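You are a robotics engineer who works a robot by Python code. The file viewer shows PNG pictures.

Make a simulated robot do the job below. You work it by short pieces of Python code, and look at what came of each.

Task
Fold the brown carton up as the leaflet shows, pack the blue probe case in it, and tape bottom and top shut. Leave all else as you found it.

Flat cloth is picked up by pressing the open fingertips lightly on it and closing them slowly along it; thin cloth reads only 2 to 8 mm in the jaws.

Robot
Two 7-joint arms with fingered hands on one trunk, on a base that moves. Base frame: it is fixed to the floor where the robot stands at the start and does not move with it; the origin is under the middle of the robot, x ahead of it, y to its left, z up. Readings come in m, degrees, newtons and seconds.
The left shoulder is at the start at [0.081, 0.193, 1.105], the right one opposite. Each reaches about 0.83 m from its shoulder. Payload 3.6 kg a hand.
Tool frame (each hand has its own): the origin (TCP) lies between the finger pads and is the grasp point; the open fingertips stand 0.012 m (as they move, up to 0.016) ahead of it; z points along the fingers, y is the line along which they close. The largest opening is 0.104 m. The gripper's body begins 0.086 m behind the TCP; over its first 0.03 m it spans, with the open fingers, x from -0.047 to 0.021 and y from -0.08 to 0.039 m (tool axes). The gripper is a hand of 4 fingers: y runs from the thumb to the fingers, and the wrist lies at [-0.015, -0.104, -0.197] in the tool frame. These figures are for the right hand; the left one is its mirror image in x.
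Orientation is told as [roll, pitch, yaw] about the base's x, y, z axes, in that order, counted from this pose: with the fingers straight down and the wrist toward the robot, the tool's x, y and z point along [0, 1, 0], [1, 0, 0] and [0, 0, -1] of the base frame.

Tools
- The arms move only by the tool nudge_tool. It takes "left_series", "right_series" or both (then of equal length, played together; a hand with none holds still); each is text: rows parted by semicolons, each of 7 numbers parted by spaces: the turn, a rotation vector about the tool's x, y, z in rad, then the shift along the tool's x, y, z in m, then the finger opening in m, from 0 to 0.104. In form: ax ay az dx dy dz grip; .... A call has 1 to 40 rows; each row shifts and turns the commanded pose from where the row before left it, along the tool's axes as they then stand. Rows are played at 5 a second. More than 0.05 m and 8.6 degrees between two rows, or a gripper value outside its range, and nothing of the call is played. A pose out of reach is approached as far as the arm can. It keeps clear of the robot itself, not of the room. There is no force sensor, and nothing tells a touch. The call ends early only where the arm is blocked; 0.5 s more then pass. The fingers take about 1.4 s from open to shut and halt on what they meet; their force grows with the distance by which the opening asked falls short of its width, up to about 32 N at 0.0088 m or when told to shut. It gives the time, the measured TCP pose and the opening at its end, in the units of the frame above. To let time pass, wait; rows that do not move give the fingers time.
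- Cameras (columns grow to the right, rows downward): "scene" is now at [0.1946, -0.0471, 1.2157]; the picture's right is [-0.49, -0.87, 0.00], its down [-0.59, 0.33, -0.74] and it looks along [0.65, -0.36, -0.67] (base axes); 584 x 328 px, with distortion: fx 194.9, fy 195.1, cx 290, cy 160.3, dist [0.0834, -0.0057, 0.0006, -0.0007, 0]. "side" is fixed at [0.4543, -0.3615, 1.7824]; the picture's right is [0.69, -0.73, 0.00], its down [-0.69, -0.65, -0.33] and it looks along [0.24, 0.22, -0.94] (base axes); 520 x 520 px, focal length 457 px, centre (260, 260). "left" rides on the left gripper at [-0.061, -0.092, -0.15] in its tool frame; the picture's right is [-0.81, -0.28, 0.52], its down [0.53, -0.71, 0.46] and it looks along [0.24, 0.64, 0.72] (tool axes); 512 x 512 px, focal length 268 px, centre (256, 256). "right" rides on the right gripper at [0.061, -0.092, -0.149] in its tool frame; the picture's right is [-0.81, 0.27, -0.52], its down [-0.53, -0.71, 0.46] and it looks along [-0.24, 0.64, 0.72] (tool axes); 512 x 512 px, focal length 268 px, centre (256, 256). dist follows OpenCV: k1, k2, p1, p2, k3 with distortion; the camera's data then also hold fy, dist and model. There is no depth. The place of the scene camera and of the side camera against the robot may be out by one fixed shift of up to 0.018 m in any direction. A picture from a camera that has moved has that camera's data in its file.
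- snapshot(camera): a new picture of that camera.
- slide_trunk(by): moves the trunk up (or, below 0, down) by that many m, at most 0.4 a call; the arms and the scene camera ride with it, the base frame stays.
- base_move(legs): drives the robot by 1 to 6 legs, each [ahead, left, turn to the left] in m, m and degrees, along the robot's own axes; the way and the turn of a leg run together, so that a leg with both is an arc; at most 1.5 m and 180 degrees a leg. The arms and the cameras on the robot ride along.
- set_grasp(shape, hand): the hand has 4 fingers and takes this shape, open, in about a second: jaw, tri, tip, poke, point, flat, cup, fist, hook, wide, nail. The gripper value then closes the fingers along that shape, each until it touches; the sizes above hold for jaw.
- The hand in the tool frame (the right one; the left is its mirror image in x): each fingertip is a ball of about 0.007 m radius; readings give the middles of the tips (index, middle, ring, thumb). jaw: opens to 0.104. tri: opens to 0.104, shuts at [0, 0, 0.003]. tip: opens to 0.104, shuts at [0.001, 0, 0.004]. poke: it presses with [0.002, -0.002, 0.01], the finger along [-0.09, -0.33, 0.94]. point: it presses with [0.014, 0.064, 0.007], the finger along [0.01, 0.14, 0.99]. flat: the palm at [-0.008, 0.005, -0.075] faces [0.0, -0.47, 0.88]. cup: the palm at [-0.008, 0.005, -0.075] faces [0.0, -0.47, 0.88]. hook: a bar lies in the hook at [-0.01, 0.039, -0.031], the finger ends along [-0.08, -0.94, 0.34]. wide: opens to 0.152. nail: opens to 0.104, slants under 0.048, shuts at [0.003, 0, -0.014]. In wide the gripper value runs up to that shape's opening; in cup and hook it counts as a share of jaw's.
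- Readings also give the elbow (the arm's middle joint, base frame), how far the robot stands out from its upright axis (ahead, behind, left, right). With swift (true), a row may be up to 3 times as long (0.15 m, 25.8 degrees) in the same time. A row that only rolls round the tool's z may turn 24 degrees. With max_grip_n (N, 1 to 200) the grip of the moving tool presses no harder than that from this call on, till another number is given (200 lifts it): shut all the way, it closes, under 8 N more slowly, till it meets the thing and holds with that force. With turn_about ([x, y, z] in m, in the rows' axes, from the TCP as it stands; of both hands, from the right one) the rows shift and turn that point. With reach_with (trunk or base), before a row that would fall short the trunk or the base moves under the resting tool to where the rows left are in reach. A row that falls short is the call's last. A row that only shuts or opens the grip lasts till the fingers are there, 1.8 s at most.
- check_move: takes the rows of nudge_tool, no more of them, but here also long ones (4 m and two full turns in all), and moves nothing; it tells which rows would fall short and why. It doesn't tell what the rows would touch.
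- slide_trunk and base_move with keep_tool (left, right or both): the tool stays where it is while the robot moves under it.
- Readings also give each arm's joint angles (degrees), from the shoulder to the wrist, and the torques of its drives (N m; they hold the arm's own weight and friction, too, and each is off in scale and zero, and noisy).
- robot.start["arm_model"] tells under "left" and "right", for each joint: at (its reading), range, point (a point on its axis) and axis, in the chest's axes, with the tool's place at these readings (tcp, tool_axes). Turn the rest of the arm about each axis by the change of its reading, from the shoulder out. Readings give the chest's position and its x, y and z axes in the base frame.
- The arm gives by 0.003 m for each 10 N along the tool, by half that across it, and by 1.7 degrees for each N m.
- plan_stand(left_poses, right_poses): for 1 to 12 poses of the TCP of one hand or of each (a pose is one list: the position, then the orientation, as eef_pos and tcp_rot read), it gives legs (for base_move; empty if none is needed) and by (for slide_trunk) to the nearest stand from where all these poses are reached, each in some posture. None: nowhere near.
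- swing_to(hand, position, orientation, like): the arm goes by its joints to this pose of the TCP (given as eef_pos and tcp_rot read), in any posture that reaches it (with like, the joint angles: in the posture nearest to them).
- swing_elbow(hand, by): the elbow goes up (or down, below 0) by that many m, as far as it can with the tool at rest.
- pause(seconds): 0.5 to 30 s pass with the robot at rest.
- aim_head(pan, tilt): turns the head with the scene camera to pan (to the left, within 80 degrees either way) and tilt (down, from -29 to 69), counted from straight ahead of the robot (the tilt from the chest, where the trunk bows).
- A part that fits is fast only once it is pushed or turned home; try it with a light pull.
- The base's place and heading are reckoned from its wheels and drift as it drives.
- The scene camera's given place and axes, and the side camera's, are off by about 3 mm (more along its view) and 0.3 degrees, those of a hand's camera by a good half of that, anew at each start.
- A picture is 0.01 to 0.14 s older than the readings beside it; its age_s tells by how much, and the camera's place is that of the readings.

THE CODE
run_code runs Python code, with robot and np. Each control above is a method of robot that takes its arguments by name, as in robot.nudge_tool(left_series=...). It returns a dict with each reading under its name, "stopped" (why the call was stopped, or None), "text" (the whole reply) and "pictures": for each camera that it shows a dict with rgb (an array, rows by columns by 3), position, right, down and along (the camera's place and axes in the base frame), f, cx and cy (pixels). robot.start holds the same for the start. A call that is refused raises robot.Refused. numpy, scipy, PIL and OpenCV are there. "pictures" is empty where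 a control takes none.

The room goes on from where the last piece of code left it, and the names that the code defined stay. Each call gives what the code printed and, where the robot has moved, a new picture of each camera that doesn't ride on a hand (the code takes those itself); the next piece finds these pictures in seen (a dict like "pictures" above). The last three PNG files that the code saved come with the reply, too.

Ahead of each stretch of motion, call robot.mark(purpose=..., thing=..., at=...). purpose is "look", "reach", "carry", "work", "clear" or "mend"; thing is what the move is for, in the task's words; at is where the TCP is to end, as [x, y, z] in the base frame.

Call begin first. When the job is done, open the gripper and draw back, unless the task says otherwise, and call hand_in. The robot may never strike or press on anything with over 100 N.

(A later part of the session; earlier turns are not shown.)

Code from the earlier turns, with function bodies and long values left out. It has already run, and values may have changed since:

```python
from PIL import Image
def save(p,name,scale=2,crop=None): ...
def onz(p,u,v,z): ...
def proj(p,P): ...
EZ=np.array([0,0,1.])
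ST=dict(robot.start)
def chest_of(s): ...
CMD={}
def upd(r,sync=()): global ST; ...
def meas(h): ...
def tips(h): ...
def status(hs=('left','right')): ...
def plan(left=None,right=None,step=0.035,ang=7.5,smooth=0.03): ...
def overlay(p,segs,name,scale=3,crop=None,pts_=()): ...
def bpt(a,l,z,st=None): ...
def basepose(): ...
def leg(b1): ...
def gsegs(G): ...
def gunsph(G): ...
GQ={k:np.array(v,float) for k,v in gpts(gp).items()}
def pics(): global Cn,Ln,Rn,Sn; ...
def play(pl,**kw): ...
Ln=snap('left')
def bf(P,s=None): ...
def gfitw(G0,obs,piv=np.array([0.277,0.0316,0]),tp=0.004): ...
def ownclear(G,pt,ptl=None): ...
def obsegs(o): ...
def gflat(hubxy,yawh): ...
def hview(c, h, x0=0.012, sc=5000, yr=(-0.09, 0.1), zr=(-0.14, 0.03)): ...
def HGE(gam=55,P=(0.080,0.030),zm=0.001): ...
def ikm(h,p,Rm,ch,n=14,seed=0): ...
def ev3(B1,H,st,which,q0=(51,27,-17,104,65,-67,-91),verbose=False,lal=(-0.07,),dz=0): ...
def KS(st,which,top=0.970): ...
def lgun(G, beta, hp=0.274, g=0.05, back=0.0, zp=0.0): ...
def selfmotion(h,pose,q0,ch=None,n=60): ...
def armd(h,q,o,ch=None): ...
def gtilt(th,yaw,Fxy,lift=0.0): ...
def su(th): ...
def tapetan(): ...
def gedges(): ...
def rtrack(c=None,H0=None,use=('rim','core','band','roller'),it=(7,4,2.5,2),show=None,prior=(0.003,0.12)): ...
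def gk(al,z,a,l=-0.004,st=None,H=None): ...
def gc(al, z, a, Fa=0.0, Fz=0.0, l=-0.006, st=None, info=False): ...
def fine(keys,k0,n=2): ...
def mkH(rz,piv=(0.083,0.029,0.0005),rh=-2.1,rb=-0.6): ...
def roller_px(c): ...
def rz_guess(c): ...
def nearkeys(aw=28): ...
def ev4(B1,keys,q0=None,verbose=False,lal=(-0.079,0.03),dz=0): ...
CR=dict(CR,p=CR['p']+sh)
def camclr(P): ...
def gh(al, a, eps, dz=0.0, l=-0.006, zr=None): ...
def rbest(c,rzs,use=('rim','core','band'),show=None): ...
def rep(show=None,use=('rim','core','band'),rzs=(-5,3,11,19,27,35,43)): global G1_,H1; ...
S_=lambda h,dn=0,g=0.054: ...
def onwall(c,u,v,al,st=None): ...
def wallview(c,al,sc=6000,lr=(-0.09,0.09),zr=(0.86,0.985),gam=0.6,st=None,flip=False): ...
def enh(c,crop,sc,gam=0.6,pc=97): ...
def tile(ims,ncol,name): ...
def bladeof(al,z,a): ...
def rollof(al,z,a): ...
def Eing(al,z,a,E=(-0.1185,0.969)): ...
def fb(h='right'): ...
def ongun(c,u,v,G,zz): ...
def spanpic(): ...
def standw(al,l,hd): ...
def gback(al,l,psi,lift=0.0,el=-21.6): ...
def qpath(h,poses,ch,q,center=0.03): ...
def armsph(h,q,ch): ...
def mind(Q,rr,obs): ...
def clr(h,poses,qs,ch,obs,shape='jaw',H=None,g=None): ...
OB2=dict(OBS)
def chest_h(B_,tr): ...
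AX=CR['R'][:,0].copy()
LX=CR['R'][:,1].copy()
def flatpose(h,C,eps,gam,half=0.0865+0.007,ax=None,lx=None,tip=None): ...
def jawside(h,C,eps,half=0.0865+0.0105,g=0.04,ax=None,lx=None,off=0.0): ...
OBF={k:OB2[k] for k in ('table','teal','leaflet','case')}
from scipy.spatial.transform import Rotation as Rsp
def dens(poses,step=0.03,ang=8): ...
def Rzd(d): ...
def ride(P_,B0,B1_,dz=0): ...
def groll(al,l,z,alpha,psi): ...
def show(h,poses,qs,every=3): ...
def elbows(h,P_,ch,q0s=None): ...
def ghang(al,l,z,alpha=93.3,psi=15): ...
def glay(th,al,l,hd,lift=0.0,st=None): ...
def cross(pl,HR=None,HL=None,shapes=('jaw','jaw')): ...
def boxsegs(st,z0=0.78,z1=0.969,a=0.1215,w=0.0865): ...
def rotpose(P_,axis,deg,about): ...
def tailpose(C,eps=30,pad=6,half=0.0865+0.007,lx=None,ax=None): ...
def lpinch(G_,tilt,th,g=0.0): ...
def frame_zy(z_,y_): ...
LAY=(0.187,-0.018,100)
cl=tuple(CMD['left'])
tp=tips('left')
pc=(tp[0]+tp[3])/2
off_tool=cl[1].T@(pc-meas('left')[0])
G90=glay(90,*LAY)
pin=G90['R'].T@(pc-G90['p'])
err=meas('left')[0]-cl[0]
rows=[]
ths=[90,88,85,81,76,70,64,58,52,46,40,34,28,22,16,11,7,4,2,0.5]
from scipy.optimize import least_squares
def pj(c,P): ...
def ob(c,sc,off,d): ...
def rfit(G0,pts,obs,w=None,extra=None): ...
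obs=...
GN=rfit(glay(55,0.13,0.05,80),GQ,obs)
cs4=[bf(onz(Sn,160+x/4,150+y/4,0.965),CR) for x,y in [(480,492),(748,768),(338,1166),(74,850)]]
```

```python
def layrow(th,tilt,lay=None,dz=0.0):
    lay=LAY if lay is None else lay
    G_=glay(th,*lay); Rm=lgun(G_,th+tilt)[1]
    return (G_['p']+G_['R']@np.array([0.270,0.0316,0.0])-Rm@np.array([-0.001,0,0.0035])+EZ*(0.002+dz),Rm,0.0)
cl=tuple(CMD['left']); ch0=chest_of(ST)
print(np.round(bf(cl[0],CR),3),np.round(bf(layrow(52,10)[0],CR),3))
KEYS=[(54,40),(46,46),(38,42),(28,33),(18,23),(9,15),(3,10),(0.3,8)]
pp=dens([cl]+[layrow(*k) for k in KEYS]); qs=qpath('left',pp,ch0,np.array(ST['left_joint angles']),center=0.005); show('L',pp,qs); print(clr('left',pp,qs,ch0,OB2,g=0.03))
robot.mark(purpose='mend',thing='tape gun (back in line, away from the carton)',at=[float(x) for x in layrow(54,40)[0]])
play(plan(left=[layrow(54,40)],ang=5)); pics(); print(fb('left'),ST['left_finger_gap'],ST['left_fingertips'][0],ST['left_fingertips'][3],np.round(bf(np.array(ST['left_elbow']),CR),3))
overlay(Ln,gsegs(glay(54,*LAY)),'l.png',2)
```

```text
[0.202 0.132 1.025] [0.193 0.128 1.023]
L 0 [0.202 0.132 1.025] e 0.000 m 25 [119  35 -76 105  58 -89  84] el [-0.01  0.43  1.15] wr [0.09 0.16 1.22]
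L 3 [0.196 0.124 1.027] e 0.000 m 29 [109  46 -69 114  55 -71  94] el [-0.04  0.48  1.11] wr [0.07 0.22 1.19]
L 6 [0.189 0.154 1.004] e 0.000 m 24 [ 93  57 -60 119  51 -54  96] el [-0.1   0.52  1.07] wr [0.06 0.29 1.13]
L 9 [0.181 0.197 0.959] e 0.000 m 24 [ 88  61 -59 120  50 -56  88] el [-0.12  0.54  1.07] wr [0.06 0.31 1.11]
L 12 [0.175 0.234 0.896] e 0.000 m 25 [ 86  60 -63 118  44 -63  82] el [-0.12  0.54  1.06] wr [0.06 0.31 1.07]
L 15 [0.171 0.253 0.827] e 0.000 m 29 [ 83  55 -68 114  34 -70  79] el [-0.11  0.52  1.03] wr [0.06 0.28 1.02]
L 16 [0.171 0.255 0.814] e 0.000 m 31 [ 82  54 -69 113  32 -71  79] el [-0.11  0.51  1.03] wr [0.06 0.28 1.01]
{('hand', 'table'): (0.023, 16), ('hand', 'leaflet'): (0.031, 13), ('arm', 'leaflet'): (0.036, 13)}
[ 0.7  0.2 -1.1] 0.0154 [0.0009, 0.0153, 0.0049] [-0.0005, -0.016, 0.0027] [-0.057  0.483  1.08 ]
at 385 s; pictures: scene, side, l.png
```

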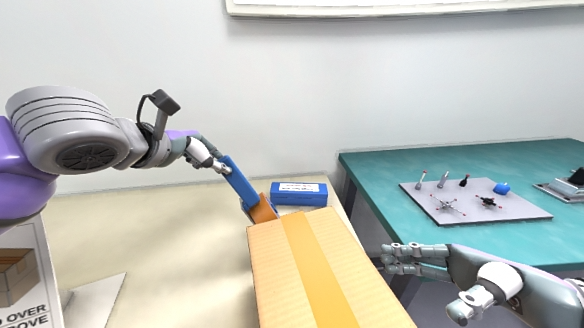

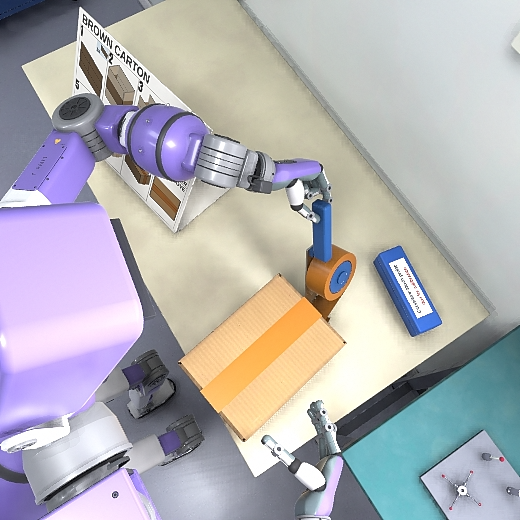

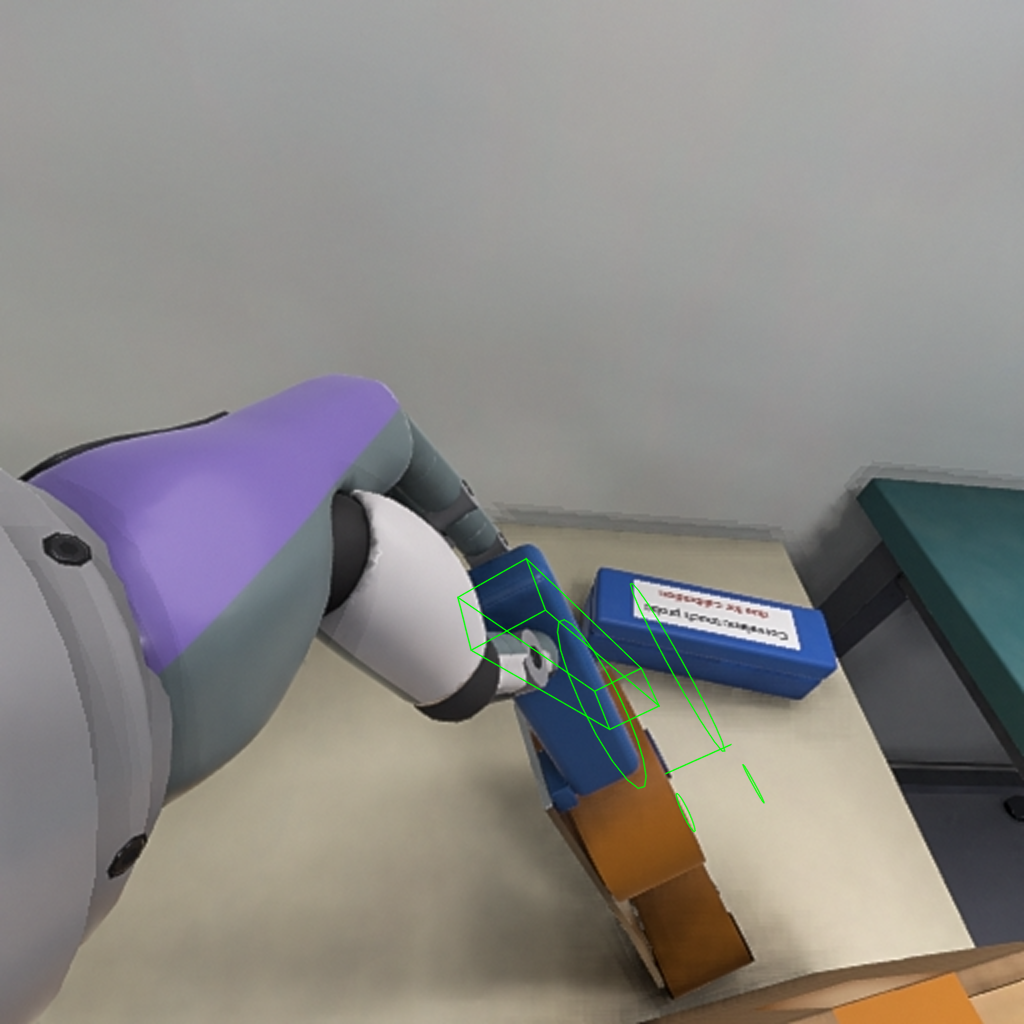

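```python
pics()
Image.fromarray(enh(Ln,(220,250,420,510),4,0.8)).save('l.png')
Image.fromarray(enh(Sn,(270,170,390,340),6,0.9)).save('s.png')
Image.fromarray(enh(Cn,(200,140,300,240),8,0.8)).save('c.png')
```

```text
at 385 s; pictures: l.png, s.png, c.png
```

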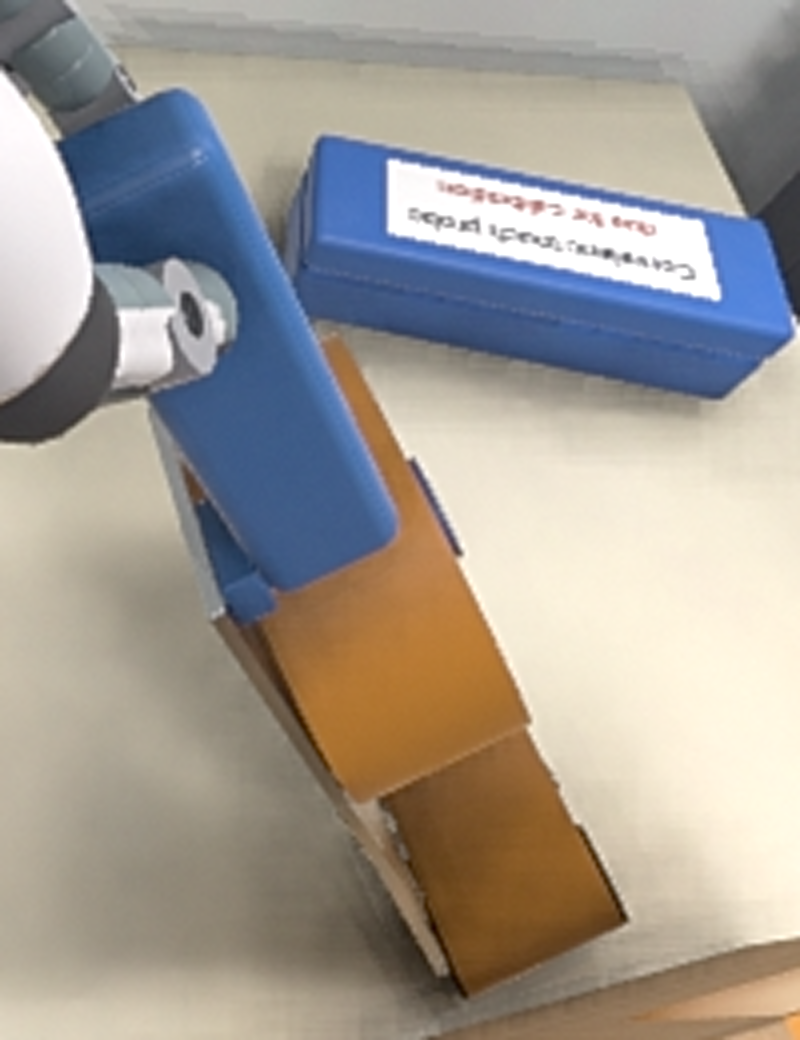

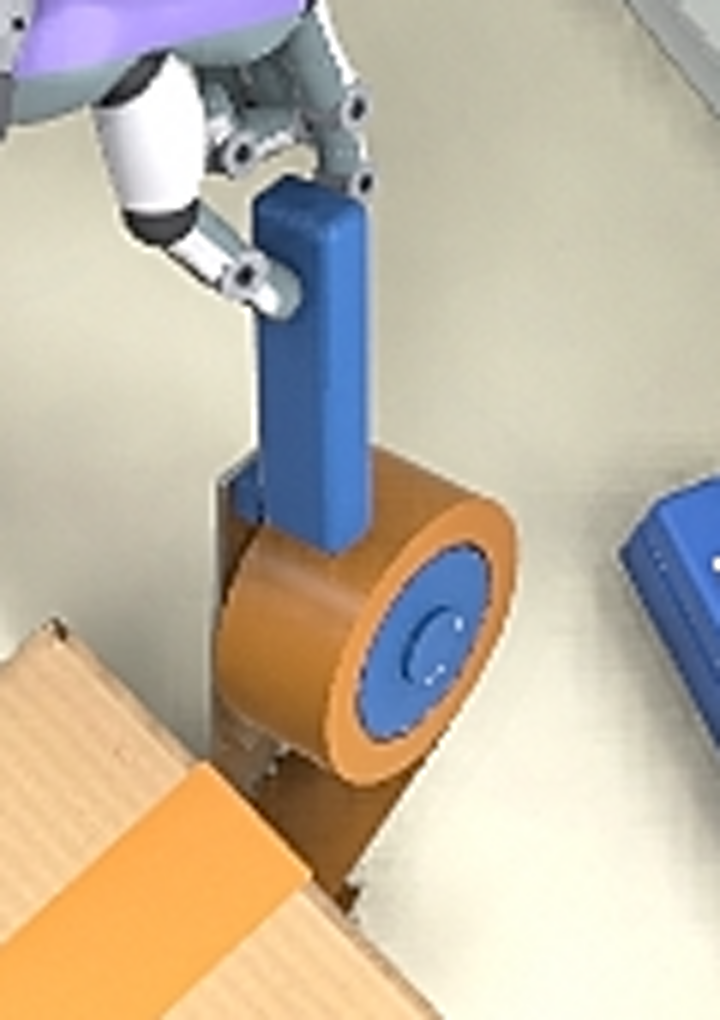

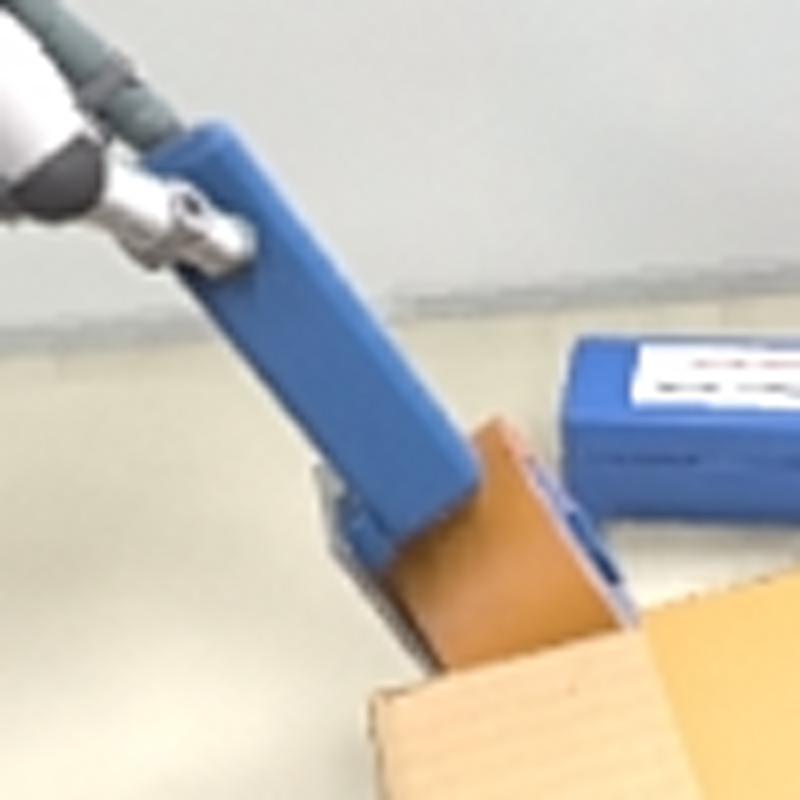

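```python
obs=ob(Ln,4,(220,250),{'rc_t':(433,528),'hub':(440,506),'ro_t':(603,872),'hs_tn':(400,538),'hs_bn':(280,596),'he_tn':(208,150)})+\
    ob(Sn,6,(270,170),{'hub':(438,643),'rc_t':(425,643),'he_tn':(326,236),'he_bn':(252,206),'hs_tn':(335,555),'hs_bn':(262,522)})+\
    ob(Cn,8,(200,140),{'he_tn':(215,135),'hs_tn':(478,490),'hs_bn':(392,548)})
GN=rfit(GN,GQ,obs)
print('roller',np.round(bf(GN['p'],CR),4),np.round(CR['R'].T@GN['R'],3).tolist())
print('tips in gun',np.round((tips('left')-GN['p'])@GN['R'],4)[[0,3]])
Rh=meas('left')[1]; print('hand y in gun',np.round(GN['R'].T@Rh[:,1],3),'hand z in gun',np.round(GN['R'].T@Rh[:,2],3))
```

```text
res [-0.9, -2.8, 0.2, 1.4, -0.8, 0.4, -0.1, 3.9, 2.4, 2.5, -0.3, 0.8, 1.5, -0.1, 2.2, -0.9, 1.0, -1.2, 1.4, -1.3, 1.0, -0.2, 2.4, -0.2, -1.0, -0.6, -0.1, -0.5, 0.8, -0.8]
roller [ 0.1126 -0.0028  0.7993] [[0.198, 0.956, -0.218], [0.45, 0.11, 0.886], [0.871, -0.273, -0.408]]
tips in gun [[ 0.2694  0.0475 -0.0026]
 [ 0.2634  0.0167 -0.0016]]
hand y in gun [ 0.269  0.961 -0.056] hand z in gun [-0.932  0.246 -0.266]
at 385 s; pictures: none, as the robot has not moved
```

```python
from scipy.optimize import brentq
Ph,Rh=meas('left')[:2]
HL={'p':Rh.T@(GN['p']-Ph),'R':Rh.T@GN['R']}; pvt=np.array([0,0,0.0035])
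def gun_on_table(P_):
    def G_(phi):
        Rp=Rsp.from_rotvec([0,phi,0]).as_matrix()
        return {'p':P_[0]+P_[1]@(pvt+Rp@(HL['p']-pvt)),'R':P_[1]@Rp@HL['R']}
    def low(phi):
        G=G_(phi); pts=[(0.0122*np.cos(a),0.0122*np.sin(a),0.0255) for a in np.linspace(0,6.28,16)]
        return min((G['p']+G['R']@np.array(x))[2] for x in pts)-0.780
    best=None
    for a,b in zip(np.radians(np.arange(-130,130,5)),np.radians(np.arange(-125,135,5))):
        if low(a)*low(b)<0:
            ph=brentq(low,a,b); G=G_(ph)
            if G['R'][2,2]<0 and (G['R'][:,0]@LX)>0: best=(np.degrees(ph),G)
    return best
def layrow2(th,tilt,yaw,dal=0.0):
    P_=layrow(th,tilt); R_=Rzd(yaw)@P_[1]
    return (P_[0]+P_[1]@pvt-R_@pvt+dal*AX,R_,0.0)
K2=[(47,46,6,0.004),(39,44,12,0.006),(29,35,16,0.006),(19,25,16,0.006),(10,17,16,0.006),(4,12,16,0.006),(0.0,10,16,0.006)]
for k in K2:
    P_=layrow2(*k); ph,G_=gun_on_table(P_); print(k,'pivot %.0f'%ph,np.round(bf(G_['p'],CR),3),np.round(CR['R'].T@G_['R'][:,0],2),np.round(G_['R'][2,1],2),mind(*gunsph(G_),{'case':OB2['case']}))
pl=plan(left=[layrow2(*k) for k in K2],step=0.025,ang=5)
qs=qpath('left',pl['left'],chest_of(ST),np.array(ST['left_joint angles']),center=0.003); show('L',pl['left'],qs,4); c_=clr('left',pl['left'],qs,chest_of(ST),OB2,g=0.03); print(c_,len(qs))
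robot.mark(purpose='carry',thing='tape gun (laid aside on the table)',at=[float(x) for x in pl['left'][-1][0]])
play({'left':pl['left'][:7]}); pics(); print(fb('left'),ST['left_finger_gap'],ST['left_fingertips'][0],ST['left_fingertips'][3],np.round(bf(np.array(ST['left_elbow']),CR),3),mind(*armsph('left',np.array(ST['left_joint angles']),chest_of(ST)),OB2))
overlay(Ln,gsegs(gun_on_table(meas('left'))[1]),'l.png',2)
```

```text
(47, 46, 6, 0.004) pivot -5 [ 0.135 -0.022  0.805] [0.1  0.62 0.78] -0.25 {'case': 0.061}
(39, 44, 12, 0.006) pivot -17 [ 0.162 -0.028  0.807] [-0.01  0.75  0.67] -0.23 {'case': 0.049}
(29, 35, 16, 0.006) pivot -37 [ 0.185 -0.027  0.808] [-0.12  0.85  0.51] -0.19 {'case': 0.043}
(19, 25, 16, 0.006) pivot -59 [ 0.19  -0.022  0.808] [-0.15  0.93  0.35] -0.15 {'case': 0.047}
(10, 17, 16, 0.006) pivot -76 [ 0.193 -0.018  0.808] [-0.17  0.97  0.19] -0.11 {'case': 0.052}
(4, 12, 16, 0.006) pivot -88 [ 0.193 -0.016  0.807] [-0.18  0.98  0.08] -0.08 {'case': 0.055}
(0.0, 10, 16, 0.006) pivot -94 [ 0.193 -0.014  0.806] [-0.18  0.98  0.01] -0.06 {'case': 0.057}
L 0 [0.194 0.138 1.016] e 0.000 m 24 [ 96  51 -59 119  47 -64 100] el [-0.07  0.5   1.07] wr [0.06 0.26 1.15]
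L 4 [0.185 0.204 0.948] e 0.000 m 19 [ 85  56 -58 124  35 -72 106] el [-0.11  0.52  1.04] wr [0.04 0.28 1.1 ]
L 8 [0.178 0.245 0.861] e 0.000 m 26 [ 84  53 -65 118  32 -80  97] el [-0.1   0.51  1.03] wr [0.05 0.26 1.04]
L 10 [0.177 0.255 0.813] e 0.000 m 31 [ 82  50 -69 112  28 -81  95] el [-0.09  0.5   1.02] wr [0.06 0.25 1.  ]
{('hand', 'table'): (0.021, 10), ('hand', 'leaflet'): (0.051, 8), ('arm', 'leaflet'): (0.052, 10)} 11
[ 0.4 -0.3 -2.1] 0.0154 [-0.0027, 0.0115, 0.0036] [0.0078, -0.0191, 0.0021] [-0.102  0.521  1.054] {'table': 0.217, 'teal': 0.495, 'leaflet': 0.063, 'case': 0.35, 'box': 0.155, 'wall': 0.366}
at 387 s; pictures: scene, side, l.png
```

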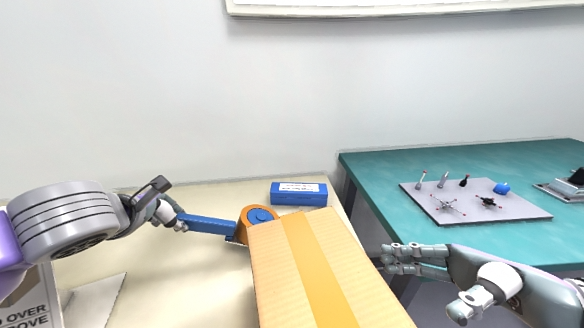

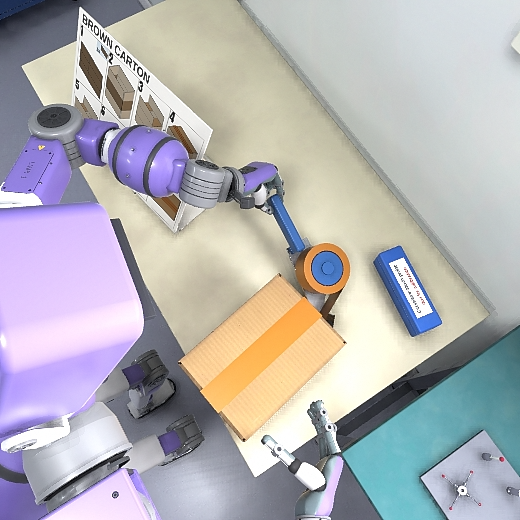

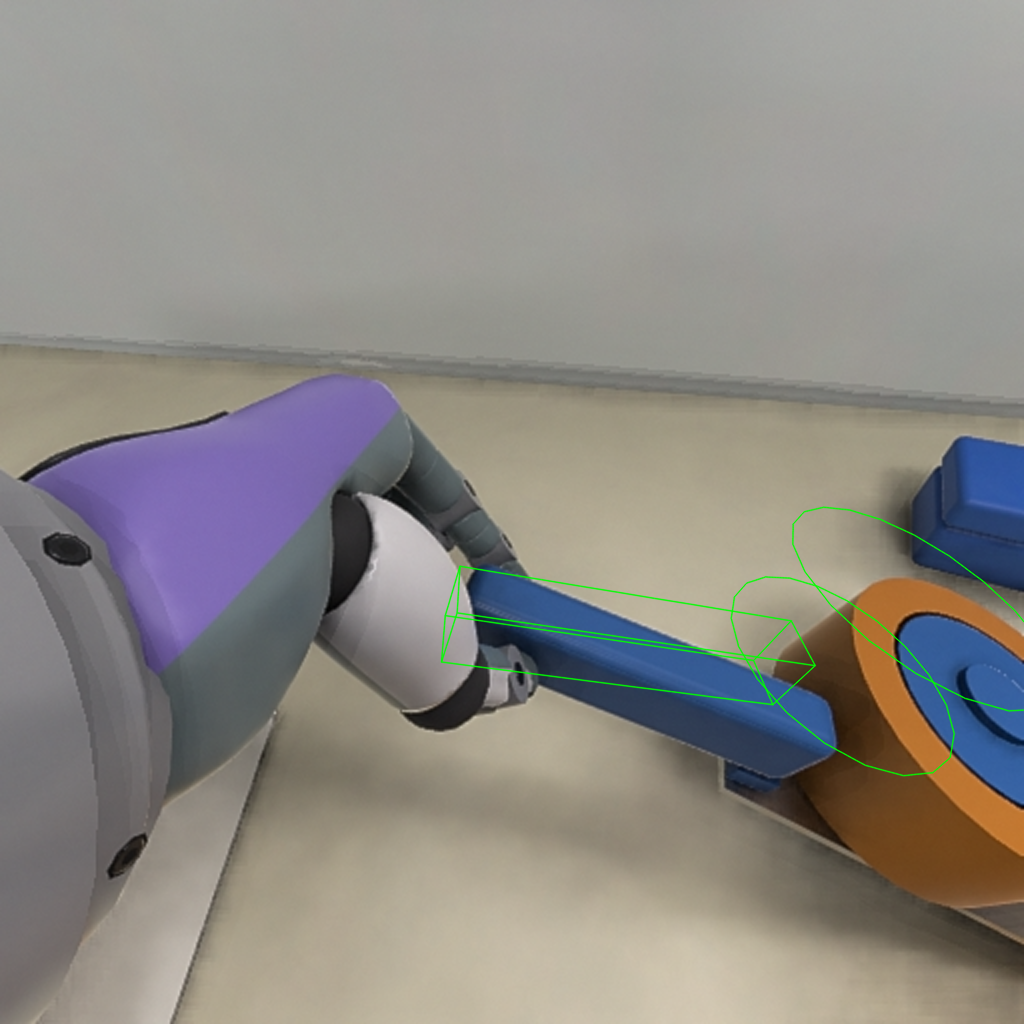

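```python
obs=ob(Ln,2,(0,0),{'hub':(1010,703),'hs_tn':(835,745),'hs_bn':(781,779),'hs_tf':(822,700)})+\
    ob(Sn,1,(0,0),{'hub':(327,268),'he_tn':(271,200),'hs_tn':(298,251)})+ob(Cn,1,(0,0),{'hub':(260,213)})
tp=tips('left'); pc=(tp[0]+tp[3])/2
GN=rfit(gun_on_table(meas('left'))[1],GQ,obs,extra=lambda G:[((G['p']+G['R']@np.array([-0.0122,0,0.0255]))[2]-0.78)*500]+list((G['R'].T@(pc-G['p'])-[0.268,0.0316,0])*[100,400,200]))
print('roller',np.round(bf(GN['p'],CR),4),np.round(CR['R'].T@GN['R'],3).tolist())
print('tips in gun',np.round((tp-GN['p'])@GN['R'],4)[[0,3]])
Rh=meas('left')[1]; print('hand y in gun',np.round(GN['R'].T@Rh[:,1],3),np.round(bf(pc,CR),3))
overlay(Sn,gsegs(GN),'s.png',5,(240,160,400,360))
```

```text
res [-0.4, -0.1, -0.4, 6.3, -0.2, -0.2, 2.1, -0.2, 2.6, -1.0, -0.7, -3.4, 1.6, -0.0, 0.4, 2.8, 0.5, 0.1, -0.6, -0.0]
roller [ 0.1204 -0.0201  0.8091] [[0.111, 0.992, -0.054], [0.929, -0.084, 0.361], [0.353, -0.091, -0.931]]
tips in gun [[ 0.273   0.0456 -0.0016]
 [ 0.2642  0.0146  0.0015]]
hand y in gun [0.507 0.854 0.113] [0.18  0.227 0.901]
at 387 s; pictures: s.png
```

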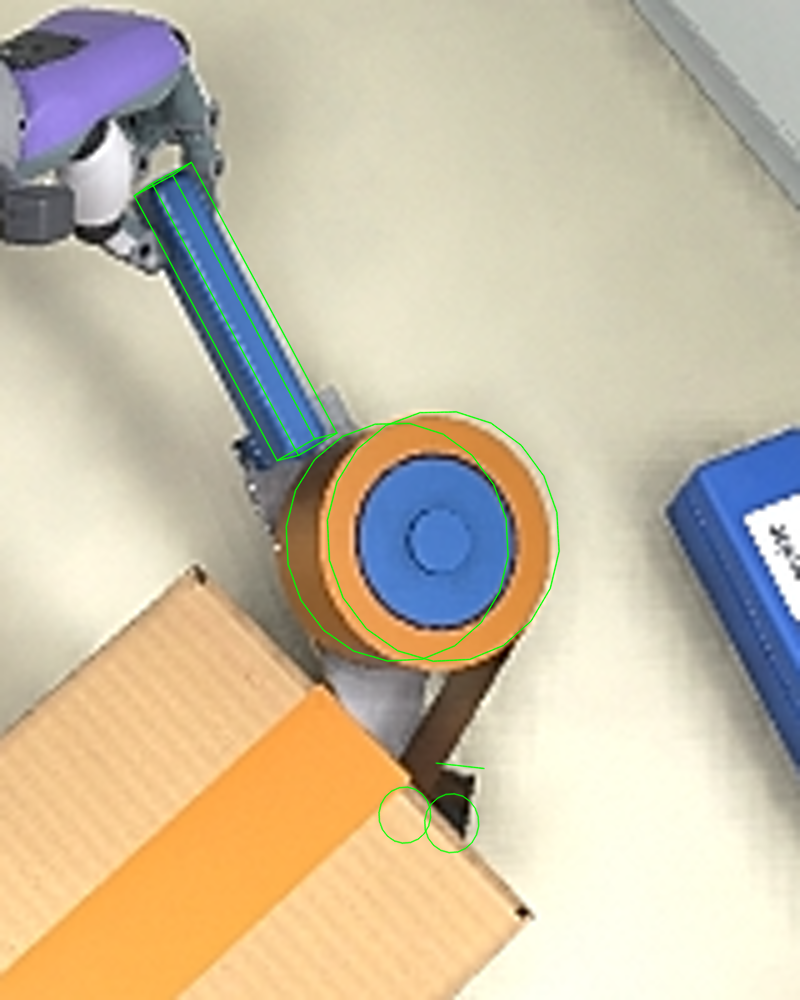

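```python
def pinchrow(al,l,z,tilt,yhd,g=0.0):
    G_=glay(0,0,0,yhd+90); Rm=lgun(G_,tilt)[1]
    return (bpt(al,l,z,CR)-Rm@pvt+EZ*0.002,Rm,g)
pl=plan(left=[pinchrow(0.184,0.240,0.868,20,10),pinchrow(0.190,0.250,0.83,11,2),pinchrow(0.192,0.252,0.8085,7,0)],step=0.015,ang=5)
qs=qpath('left',pl['left'],chest_of(ST),np.array(ST['left_joint angles']),center=0.003); c_=clr('left',pl['left'],qs,chest_of(ST),OB2,g=0.05); print(c_,len(qs))
play(pl); pics(); print(fb('left'),ST['left_finger_gap'],ST['left_fingertips'][0],ST['left_fingertips'][3],np.round(bf(tips('left'),CR),3))
save(Ln,'l.png',2)
```

```text
{('hand', 'table'): (0.023, 7), ('hand', 'leaflet'): (0.025, 6), ('arm', 'leaflet'): (0.025, 7)} 8
Traceback (most recent call last):
  File "code335", line 6, in <module>
    play(pl); pics(); print(fb('left'),ST['left_finger_gap'],ST['left_fingertips'][0],ST['left_fingertips'][3],np.round(bf(tips('left'),CR),3))
                                                                                                                        ~~^^^^^^^^^^^^^^^^^
  File "code194", line 2, in bf
    s=s or CR;return np.r_[((P-s['p'])@s['R'])[:2],P[2]].round(4)
                     ~~~~~^^^^^^^^^^^^^^^^^^^^^^^^^^^^^^
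ValueError: all the input arrays must have same number of dimensions, but the array at index 0 has 2 dimension(s) and the array at index 1 has 1 dimension(s)
at 389 s; pictures: scene, side
```

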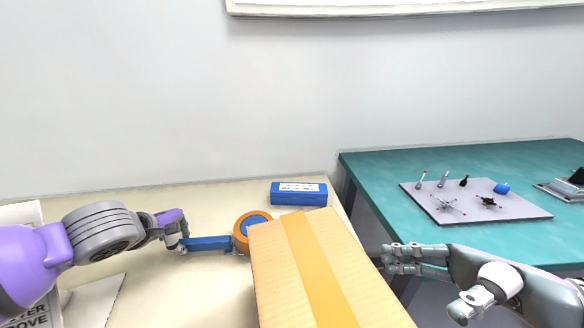

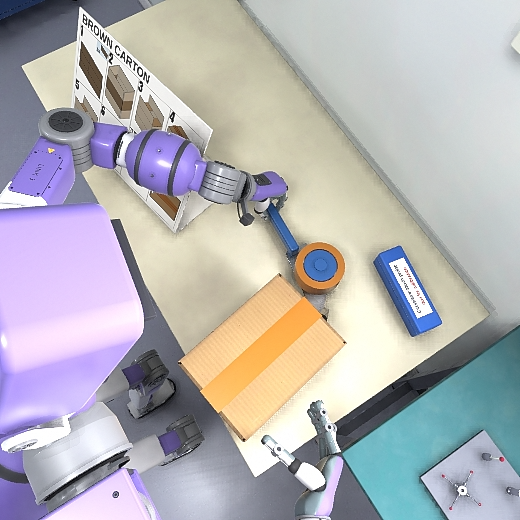

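```python
_bf0=bf
def bf(P,s=None):
    P=np.asarray(P,float); s=CR if s is None else s
    Q=(P-s['p'])@s['R']; Q[...,2]=P[...,2]; return np.round(Q,4)
pics(); print(fb('left'),ST['left_finger_gap'],bf(tips('left'))[[0,3]])
GP1=glay(0,0.122,-0.016,84)
overlay(Ln,gsegs(GP1),'l.png',2)
Image.fromarray(enh(Cn,(150,195,290,275),7,0.8)).save('c.png')
```

```text
[ 0.3 -1.2 -0.5] 0.0145 [[0.2051 0.2504 0.8093]
 [0.1737 0.2508 0.8089]]
at 389 s; pictures: l.png, c.png
```

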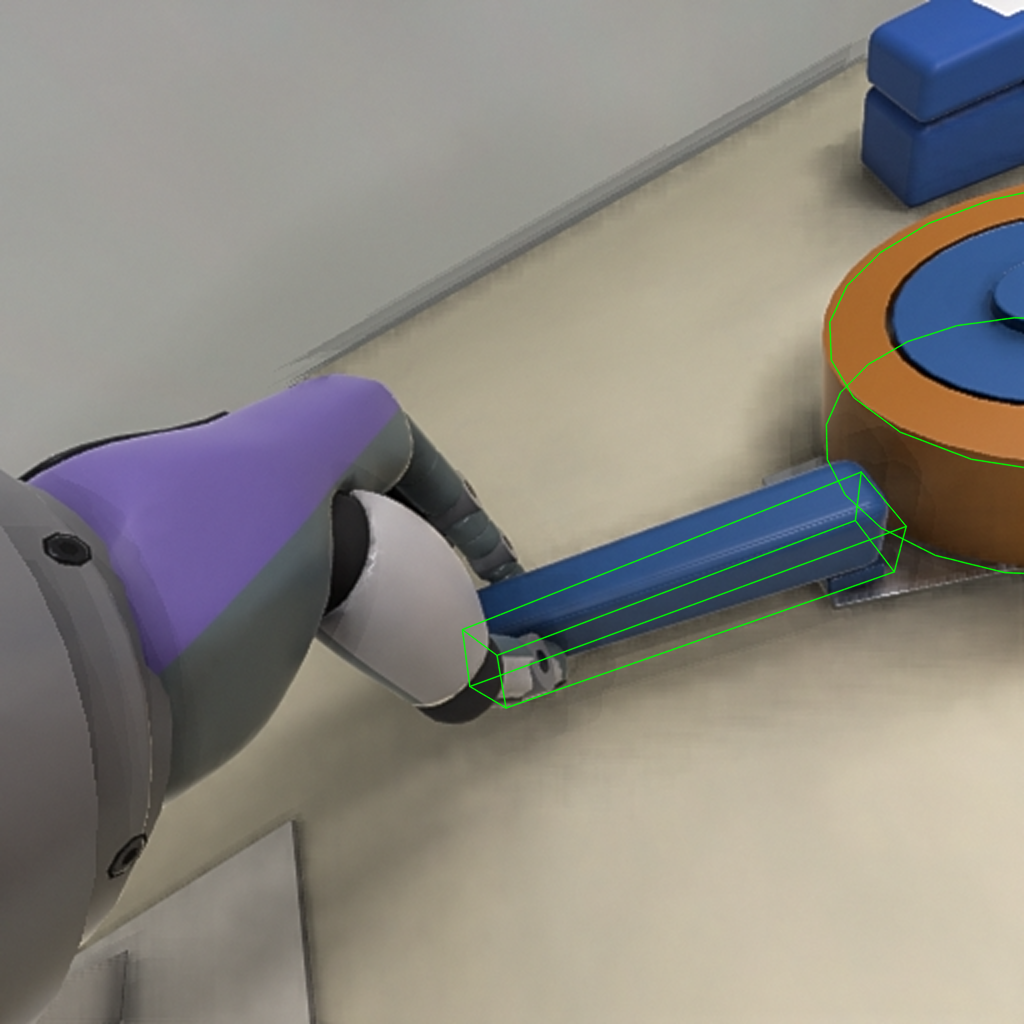

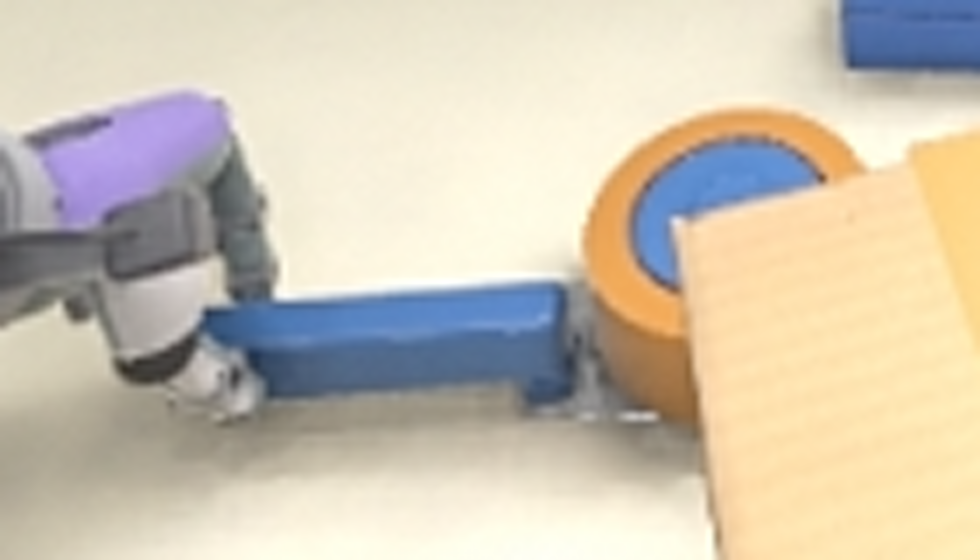

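```python
GP1=glay(0,0.118,-0.016,81)
ch0=chest_of(ST); print(np.round(bf(ch0[1]),3), basepose())
def axispath(t):
    "contact axis (al,z) and turn (deg) for t in 0..1"
    return None
FK=[(-0.035,0.909,0),(-0.033,0.94,5),(-0.025,0.968,20),(-0.015,0.978,45),(-0.01,0.972,80),(-0.015,0.95,115),(-0.028,0.915,145),(-0.035,0.87,170),(-0.035,0.84,180)]
def fdense(K,n=3):
    K=np.array(K,float); t=np.arange(len(K)); tt=np.linspace(0,len(K)-1,(len(K)-1)*n+1)
    from scipy.interpolate import PchipInterpolator
    return PchipInterpolator(t,K)(tt)
FD=fdense(FK)
def boxcorn(al,z,th,c=0.06):
    a=np.radians(th); out=[]
    for x,y in [(0.122,c),(-0.122,c),(0.122,c-0.189),(-0.122,c-0.189)]:
        out.append((al+x*np.cos(a)+y*np.sin(a), z-x*np.sin(a)+y*np.cos(a)))
    return np.array(out)
print('low',np.round([boxcorn(*k)[:,1].min() for k in FD],3))
print('near',np.round([boxcorn(*k)[:,0].min() for k in FD],3))
OBG=dict(OBF); OBG['gun']=(GP1['p']+GP1['R']@np.array([0.075,0.05,0]),GP1['R'],np.array([0.088,0.062,0.028])); OBG['handle']=(GP1['p']+GP1['R']@np.array([0.228,0.0316,0]),GP1['R'],np.array([0.066,0.011,0.014]))
for tr,ch_ in (('now',ch0),('up',chest_h(basepose(),0.12)),('back',chest_h(standw(-0.47,0.06,-3),0.04))):
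    pp=[jawside('left',bpt(a,-0.005,z,CR),th-25) for a,z,th in FD]
    for s_ in ikm('left',pp[0][0],pp[0][1],ch_)[:3]:
        qs=qpath('left',pp,ch_,s_[0],center=0.005)
        print(tr,'L',' '.join('%d'%q[2] if q[1]<1e-3 else 'X' for q in qs),np.round(qs[0][0]),np.round(qs[-1][0]),clr('left',pp,qs,ch_,OBG))
    for eps in (30,60,80):
        pp=[tailpose(bpt(a,-0.005,z,CR),eps) for a,z,th in FD]
        for s_ in ikm('right',pp[0][0],pp[0][1],ch_)[:1]:
            qs=qpath('right',pp,ch_,s_[0],center=0.005)
            print(tr,'R',eps,min(int(q[2]) if q[1]<1e-3 else -1 for q in qs),np.round(qs[0][0]),np.round(qs[10][0]),clr('right',pp,qs,ch_,{k:OBG[k] for k in ('table','teal')},g=0.0))
```

```text
[-0.327  0.1    1.153] [  0.2121  -0.1248 -14.3   ]
low [0.78  0.789 0.796 0.801 0.805 0.806 0.805 0.802 0.801 0.801 0.804 0.813 0.829 0.843 0.826 0.814 0.806 0.8   0.796 0.793 0.792 0.79  0.787 0.784
 0.78 ]
near [-0.157 -0.158 -0.162 -0.166 -0.171 -0.178 -0.184 -0.189 -0.192 -0.192 -0.188 -0.176 -0.158 -0.144 -0.167 -0.183 -0.195 -0.201 -0.202 -0.197 -0.188
 -0.178 -0.169 -0.161 -0.157]
now L 21 18 16 13 10 6 3 1 X X X X X X X 7 11 15 19 24 27 25 24 24 23 [ 46.  59. -73. 123.  61.  38.  42.] [ 75.  51. -77. 101. 139. -65. 148.] {('hand', 'table'): (0.022, 0), ('hand', 'leaflet'): (0.018, 23), ('arm', 'table'): (0.027, 0), ('arm', 'leaflet'): (0.005, 24)}
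now L 21 18 15 13 10 6 3 1 X X X X X 0 3 7 11 14 19 24 27 25 24 24 23 [ 12.  40. -28. 123.  -5.  22.  99.] [ 75.  51. -77. 101. 139. -65. 148.] {('hand', 'table'): (0.022, 0), ('hand', 'leaflet'): (0.018, 23), ('arm', 'table'): (0.027, 0), ('arm', 'leaflet'): (0.005, 24)}
now L 21 18 15 13 10 6 3 1 X X X X X 0 3 7 11 15 19 24 29 33 37 40 42 [  38.   57.  -64.  123. -125.  -34. -134.] [ 63.  48. -60. 101. -51.  72. -25.] {('hand', 'table'): (0.022, 0), ('hand', 'leaflet'): (0.018, 23), ('arm', 'table'): (0.027, 0), ('arm', 'leaflet'): (0.006, 24)}
now R 30 0 [ 26. 108. -56. 138.  55.  31. 110.] [ 25. 122. -46. 143.  61.  36. 117.] {('hand', 'table'): (0.032, 24)}
now R 60 3 [ 95. 104. -90. 139. 129. -32.  72.] [106. 103. -82. 139. 129. -43.  87.] {('hand', 'teal'): (0.053, 23)}
now R 80 11 [ 65.  97. -51. 132. 131. -49.  96.] [ 91.  92. -58. 129. 132. -61. 108.] {('hand', 'teal'): (0.042, 24)}
up L 42 39 36 33 29 25 22 19 16 13 11 11 11 6 5 20 25 29 34 36 34 33 32 32 32 [ 39.  49. -76. 101.  48.  46.  55.] [ 57.  39. -69.  80. 132. -75. 140.] {('hand', 'table'): (0.022, 0), ('hand', 'leaflet'): (0.018, 23), ('arm', 'table'): (0.027, 0), ('arm', 'leaflet'): (0.016, 24)}
up L 42 39 36 33 29 25 22 19 16 13 11 11 11 13 16 20 25 29 28 30 32 33 32 32 32 [  9.  31. -30. 101. -11.  36. 101.] [ 57.  39. -69.  80. 132. -75. 140.] {('hand', 'table'): (0.022, 0), ('hand', 'leaflet'): (0.018, 23), ('arm', 'table'): (0.027, 0), ('arm', 'leaflet'): (0.016, 24)}
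up L 37 39 36 33 29 25 22 19 16 13 11 11 11 13 9 20 25 29 34 40 46 52 49 45 43 [  46.   50.  -85.  101. -126.  -50. -129.] [ 64.  41. -79.  80. -41.  71. -44.] {('hand', 'table'): (0.022, 0), ('hand', 'leaflet'): (0.018, 23), ('arm', 'table'): (0.027, 0), ('arm', 'leaflet'): (0.015, 24)}
up R 30 13 [ 36.  88. -72. 122.  38.  25. 120.] [  8.  99. -37. 130.  47.  24. 122.] {('hand', 'table'): (0.032, 24)}
up R 60 12 [ 51.  92. -68. 127. 135. -23.  56.] [ 74.  94. -76. 130. 128. -31.  74.] {('hand', 'teal'): (0.053, 23)}
up R 80 8 [-40.  98.  31. 121. 133. -38.  82.] [-27.  97.  32. 122. 132. -47.  93.] {('hand', 'teal'): (0.042, 24)}
back L 35 33 31 28 25 22 19 17 16 14 14 12 17 21 24 29 33 37 35 32 30 28 26 26 25 [ 58.  58. -74. 108.  51.  39.  66.] [ 75.  41. -66.  76. 136. -87. 146.] {('hand', 'table'): (0.022, 0), ('hand', 'leaflet'): (0.018, 23), ('arm', 'table'): (0.027, 0), ('arm', 'leaflet'): (0.021, 24)}
back L 35 33 31 28 25 22 19 17 15 14 14 15 17 21 24 29 33 33 33 32 30 28 26 26 25 [ 30.  46. -35. 108.   5.  28. 103.] [ 75.  41. -66.  76. 136. -87. 146.] {('hand', 'table'): (0.022, 0), ('hand', 'leaflet'): (0.018, 23), ('arm', 'table'): (0.027, 0), ('arm', 'leaflet'): (0.021, 24)}
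back L 35 33 31 28 25 22 19 17 15 14 14 15 8 21 24 29 33 37 42 47 43 39 36 34 33 [  66.   59.  -84.  108. -123.  -42. -118.] [ 84.  43. -81.  76. -34.  82. -40.] {('hand', 'table'): (0.022, 0), ('hand', 'leaflet'): (0.018, 23), ('arm', 'table'): (0.027, 0), ('arm', 'leaflet'): (0.02, 24)}
back R 30 6 [ 67.  88. -77. 133.  40.   7. 131.] [  3. 110.  -8. 136.  76.  18. 113.] {('hand', 'table'): (0.032, 24)}
back R 60 12 [ 93.  86. -82. 130. 113. -31.  96.] [ 83.  83. -56. 129. 114. -43. 106.] {('hand', 'teal'): (0.053, 23)}
back R 80 22 [100.  78. -81. 121. 120. -51. 110.] [ 90.  72. -55. 117. 119. -66. 120.] {('hand', 'teal'): (0.042, 24)}
at 389 s; pictures: none, as the robot has not moved
```

```python
cl=tuple(CMD['left'])
up=(bpt(0.10,0.225,0.95,CR),cl[1],0.06)
robot.mark(purpose='clear',thing='tape gun (laid aside)',at=[float(x) for x in up[0]])
play({'left':[(cl[0],cl[1],0.05)]})
play(plan(left=[(cl[0]+0.05*EZ-0.004*LX,cl[1],0.05),up]))
pics(); Lgun=Ln
def basego(Bt,**kw):
    global BPREV
    B0=basepose().copy(); m0={h:meas(h) for h in CMD}
    e0={h:m0[h][1].T@(CMD[h][0]-m0[h][0]) for h in CMD}; dR={h:m0[h][1].T@CMD[h][1] for h in CMD}
    r_=robot.base_move(legs=[[float(x) for x in leg(Bt)]],**kw); upd(r_)
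    for h in CMD:
        m=meas(h); CMD[h][0]=m[0]+m[1]@e0[h]; CMD[h][1]=m[1]@dR[h]
    print(r_['stopped'],basepose(),Bt)
BK=standw(-0.49,0.06,-3)
robot.mark(purpose='reach',thing='carton (to turn it over)',at=[float(x) for x in bpt(-0.035,0.1,0.909,CR)])
basego(BK)
upd(robot.aim_head(pan=-5,tilt=30))
upd(robot.set_grasp(shape='jaw',hand='left')); CMD['left'][2]=0.104
upd(robot.set_grasp(shape='point',hand='right')); CMD['right'][2]=0.104
status(); print(ST['right_fingertips']); pics()
save(Lgun,'l.png',2)
```

```text
None [  0.0987  -0.1498 -12.5   ] [  0.1006  -0.1516 -12.5   ]
left pos [ 0.5968 -0.0997  0.9475] rpy [-6.9 -0.3 -7.4] err mm [-0.3 -1.9 -1.5] deg [ 0.1 -0.5  0.5] gap 0.1036
   q [101.7, 59.6, -69.9, 133.4, 51.4, -84.2, 78.0] tau [10.63, 2.33, 5.11, 2.11, -0.42, 0.16, 0.15]
right pos [ 0.3861 -0.4312  0.9849] rpy [ 86.8  29.7 -14.1] err mm [-0.1 -2.3 -5.1] deg [ 0.2 -0.1  0.3] gap 0.0
   q [109.0, 110.6, -107.5, 133.3, 163.2, -28.5, 11.6] tau [1.75, 3.46, 7.15, 1.19, 0.46, -0.18, -0.06]
t 397.6 base [0.0983, -0.1499, -12.5] chest [0.1561, -0.164, 1.1536] [0.8466, -0.1847, -0.4991]
[[0.0126, 0.06, 0.0022], [-0.0096, -0.0079, -0.0515], [-0.0247, -0.0096, -0.0557], [0.0188, 0.0302, -0.0251]]
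at 398 s; pictures: scene, side, l.png
```

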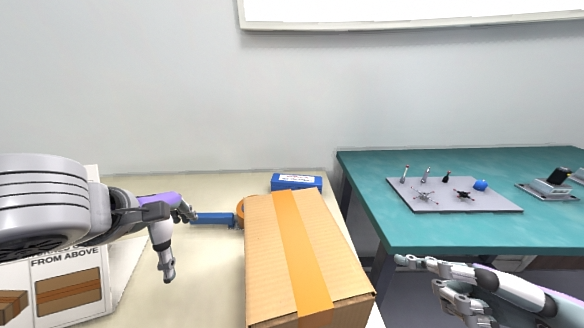

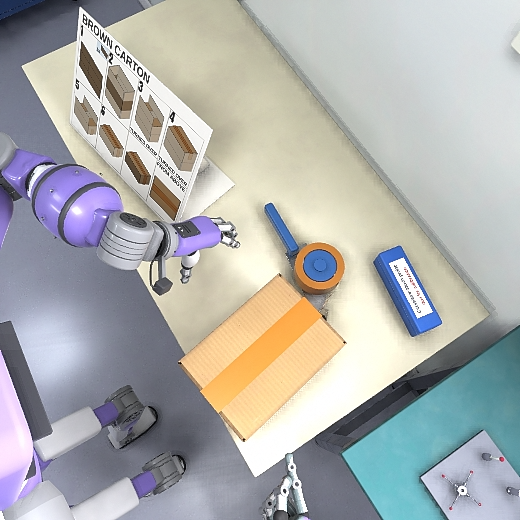

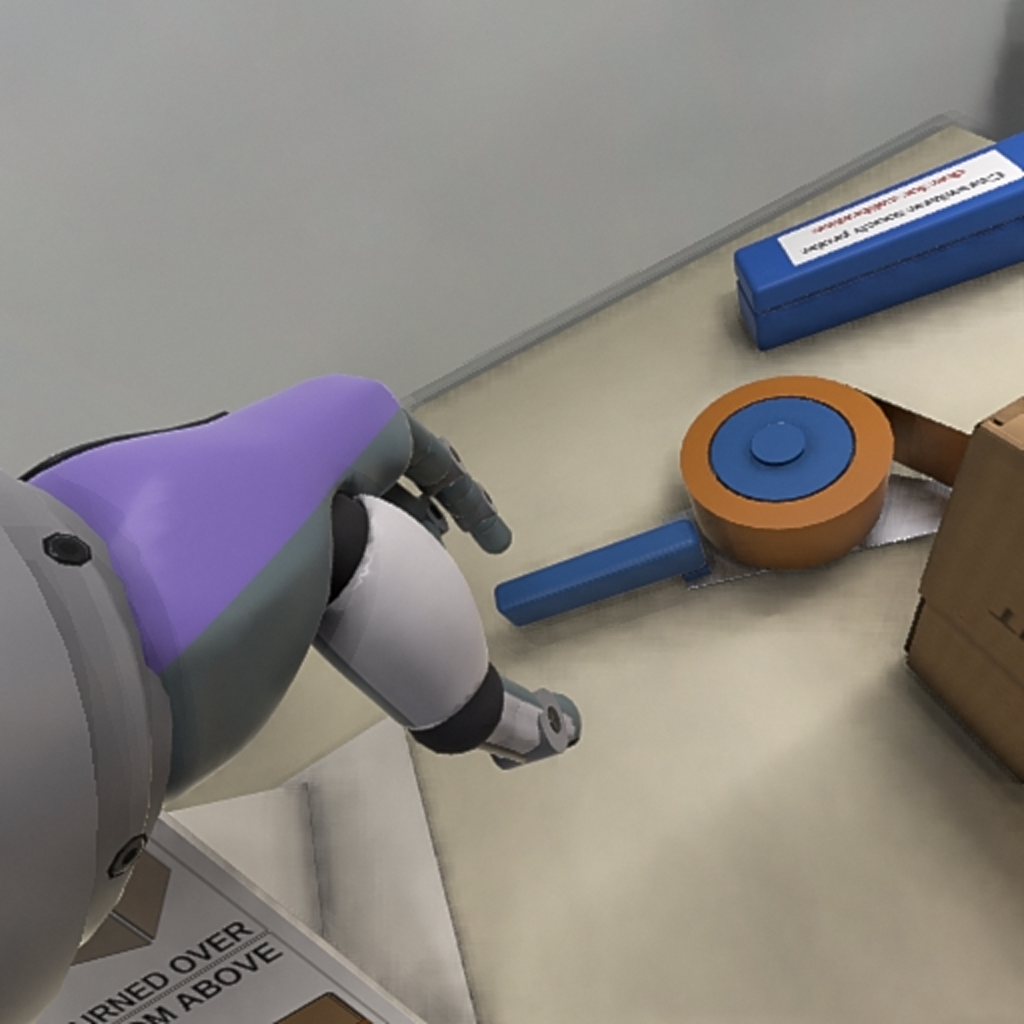

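```python
def mkst(al,l,yaw,st=None):
    st=CR if st is None else st
    p_=bpt(al,l,0.916,st); return {'p':p_,'R':Rzd(yaw)@st['R']}
Image.fromarray(enh(Cn,(220,170,400,328),6,0.9)).save('c.png')
cs4=[bf(onz(Sn,160+x/4,150+y/4,0.967)) for x,y in [(480,492),(748,768),(338,1166),(74,850)]]
print(cs4)
print([bf(onz(Cn,u,v,0.967)) for u,v in [(244,197),(317,187.5),(376,292),(247,326)]])
print('case',[bf(onz(Cn,u,v,0.839)) for u,v in [(273,173.5),(321.5,177),(322.5,186),(271,182.5)]],[bf(onz(Sn,u,v,0.839)) for u,v in [(379,254),(402,245),(442,323),(417,334)]])
print('hub',bf(onz(Sn,319.5,264.5,0.8365)),bf(onz(Lgun,388.5,221.5,0.8365)))
```

```text
[array([0.078 , 0.0931, 0.967 ]), array([ 0.0924, -0.0789,  0.967 ]), array([-0.1489, -0.0992,  0.967 ]), array([-0.1631,  0.0729,  0.967 ])]
[array([0.0776, 0.0883, 0.967 ]), array([ 0.0892, -0.0857,  0.967 ]), array([-0.1437, -0.1067,  0.967 ]), array([-0.158 ,  0.0672,  0.967 ])]
case [array([0.3545, 0.0107, 0.839 ]), array([ 0.3072, -0.1698,  0.839 ]), array([ 0.2532, -0.1581,  0.839 ]), array([0.2973, 0.0214, 0.839 ])] [array([0.3049, 0.0239, 0.839 ]), array([0.3591, 0.0087, 0.839 ]), array([ 0.3054, -0.1681,  0.839 ]), array([ 0.2485, -0.1531,  0.839 ])]
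hub [0.1874 0.0849 0.8365] [0.1915 0.0815 0.8365]
at 398 s; pictures: c.png
```

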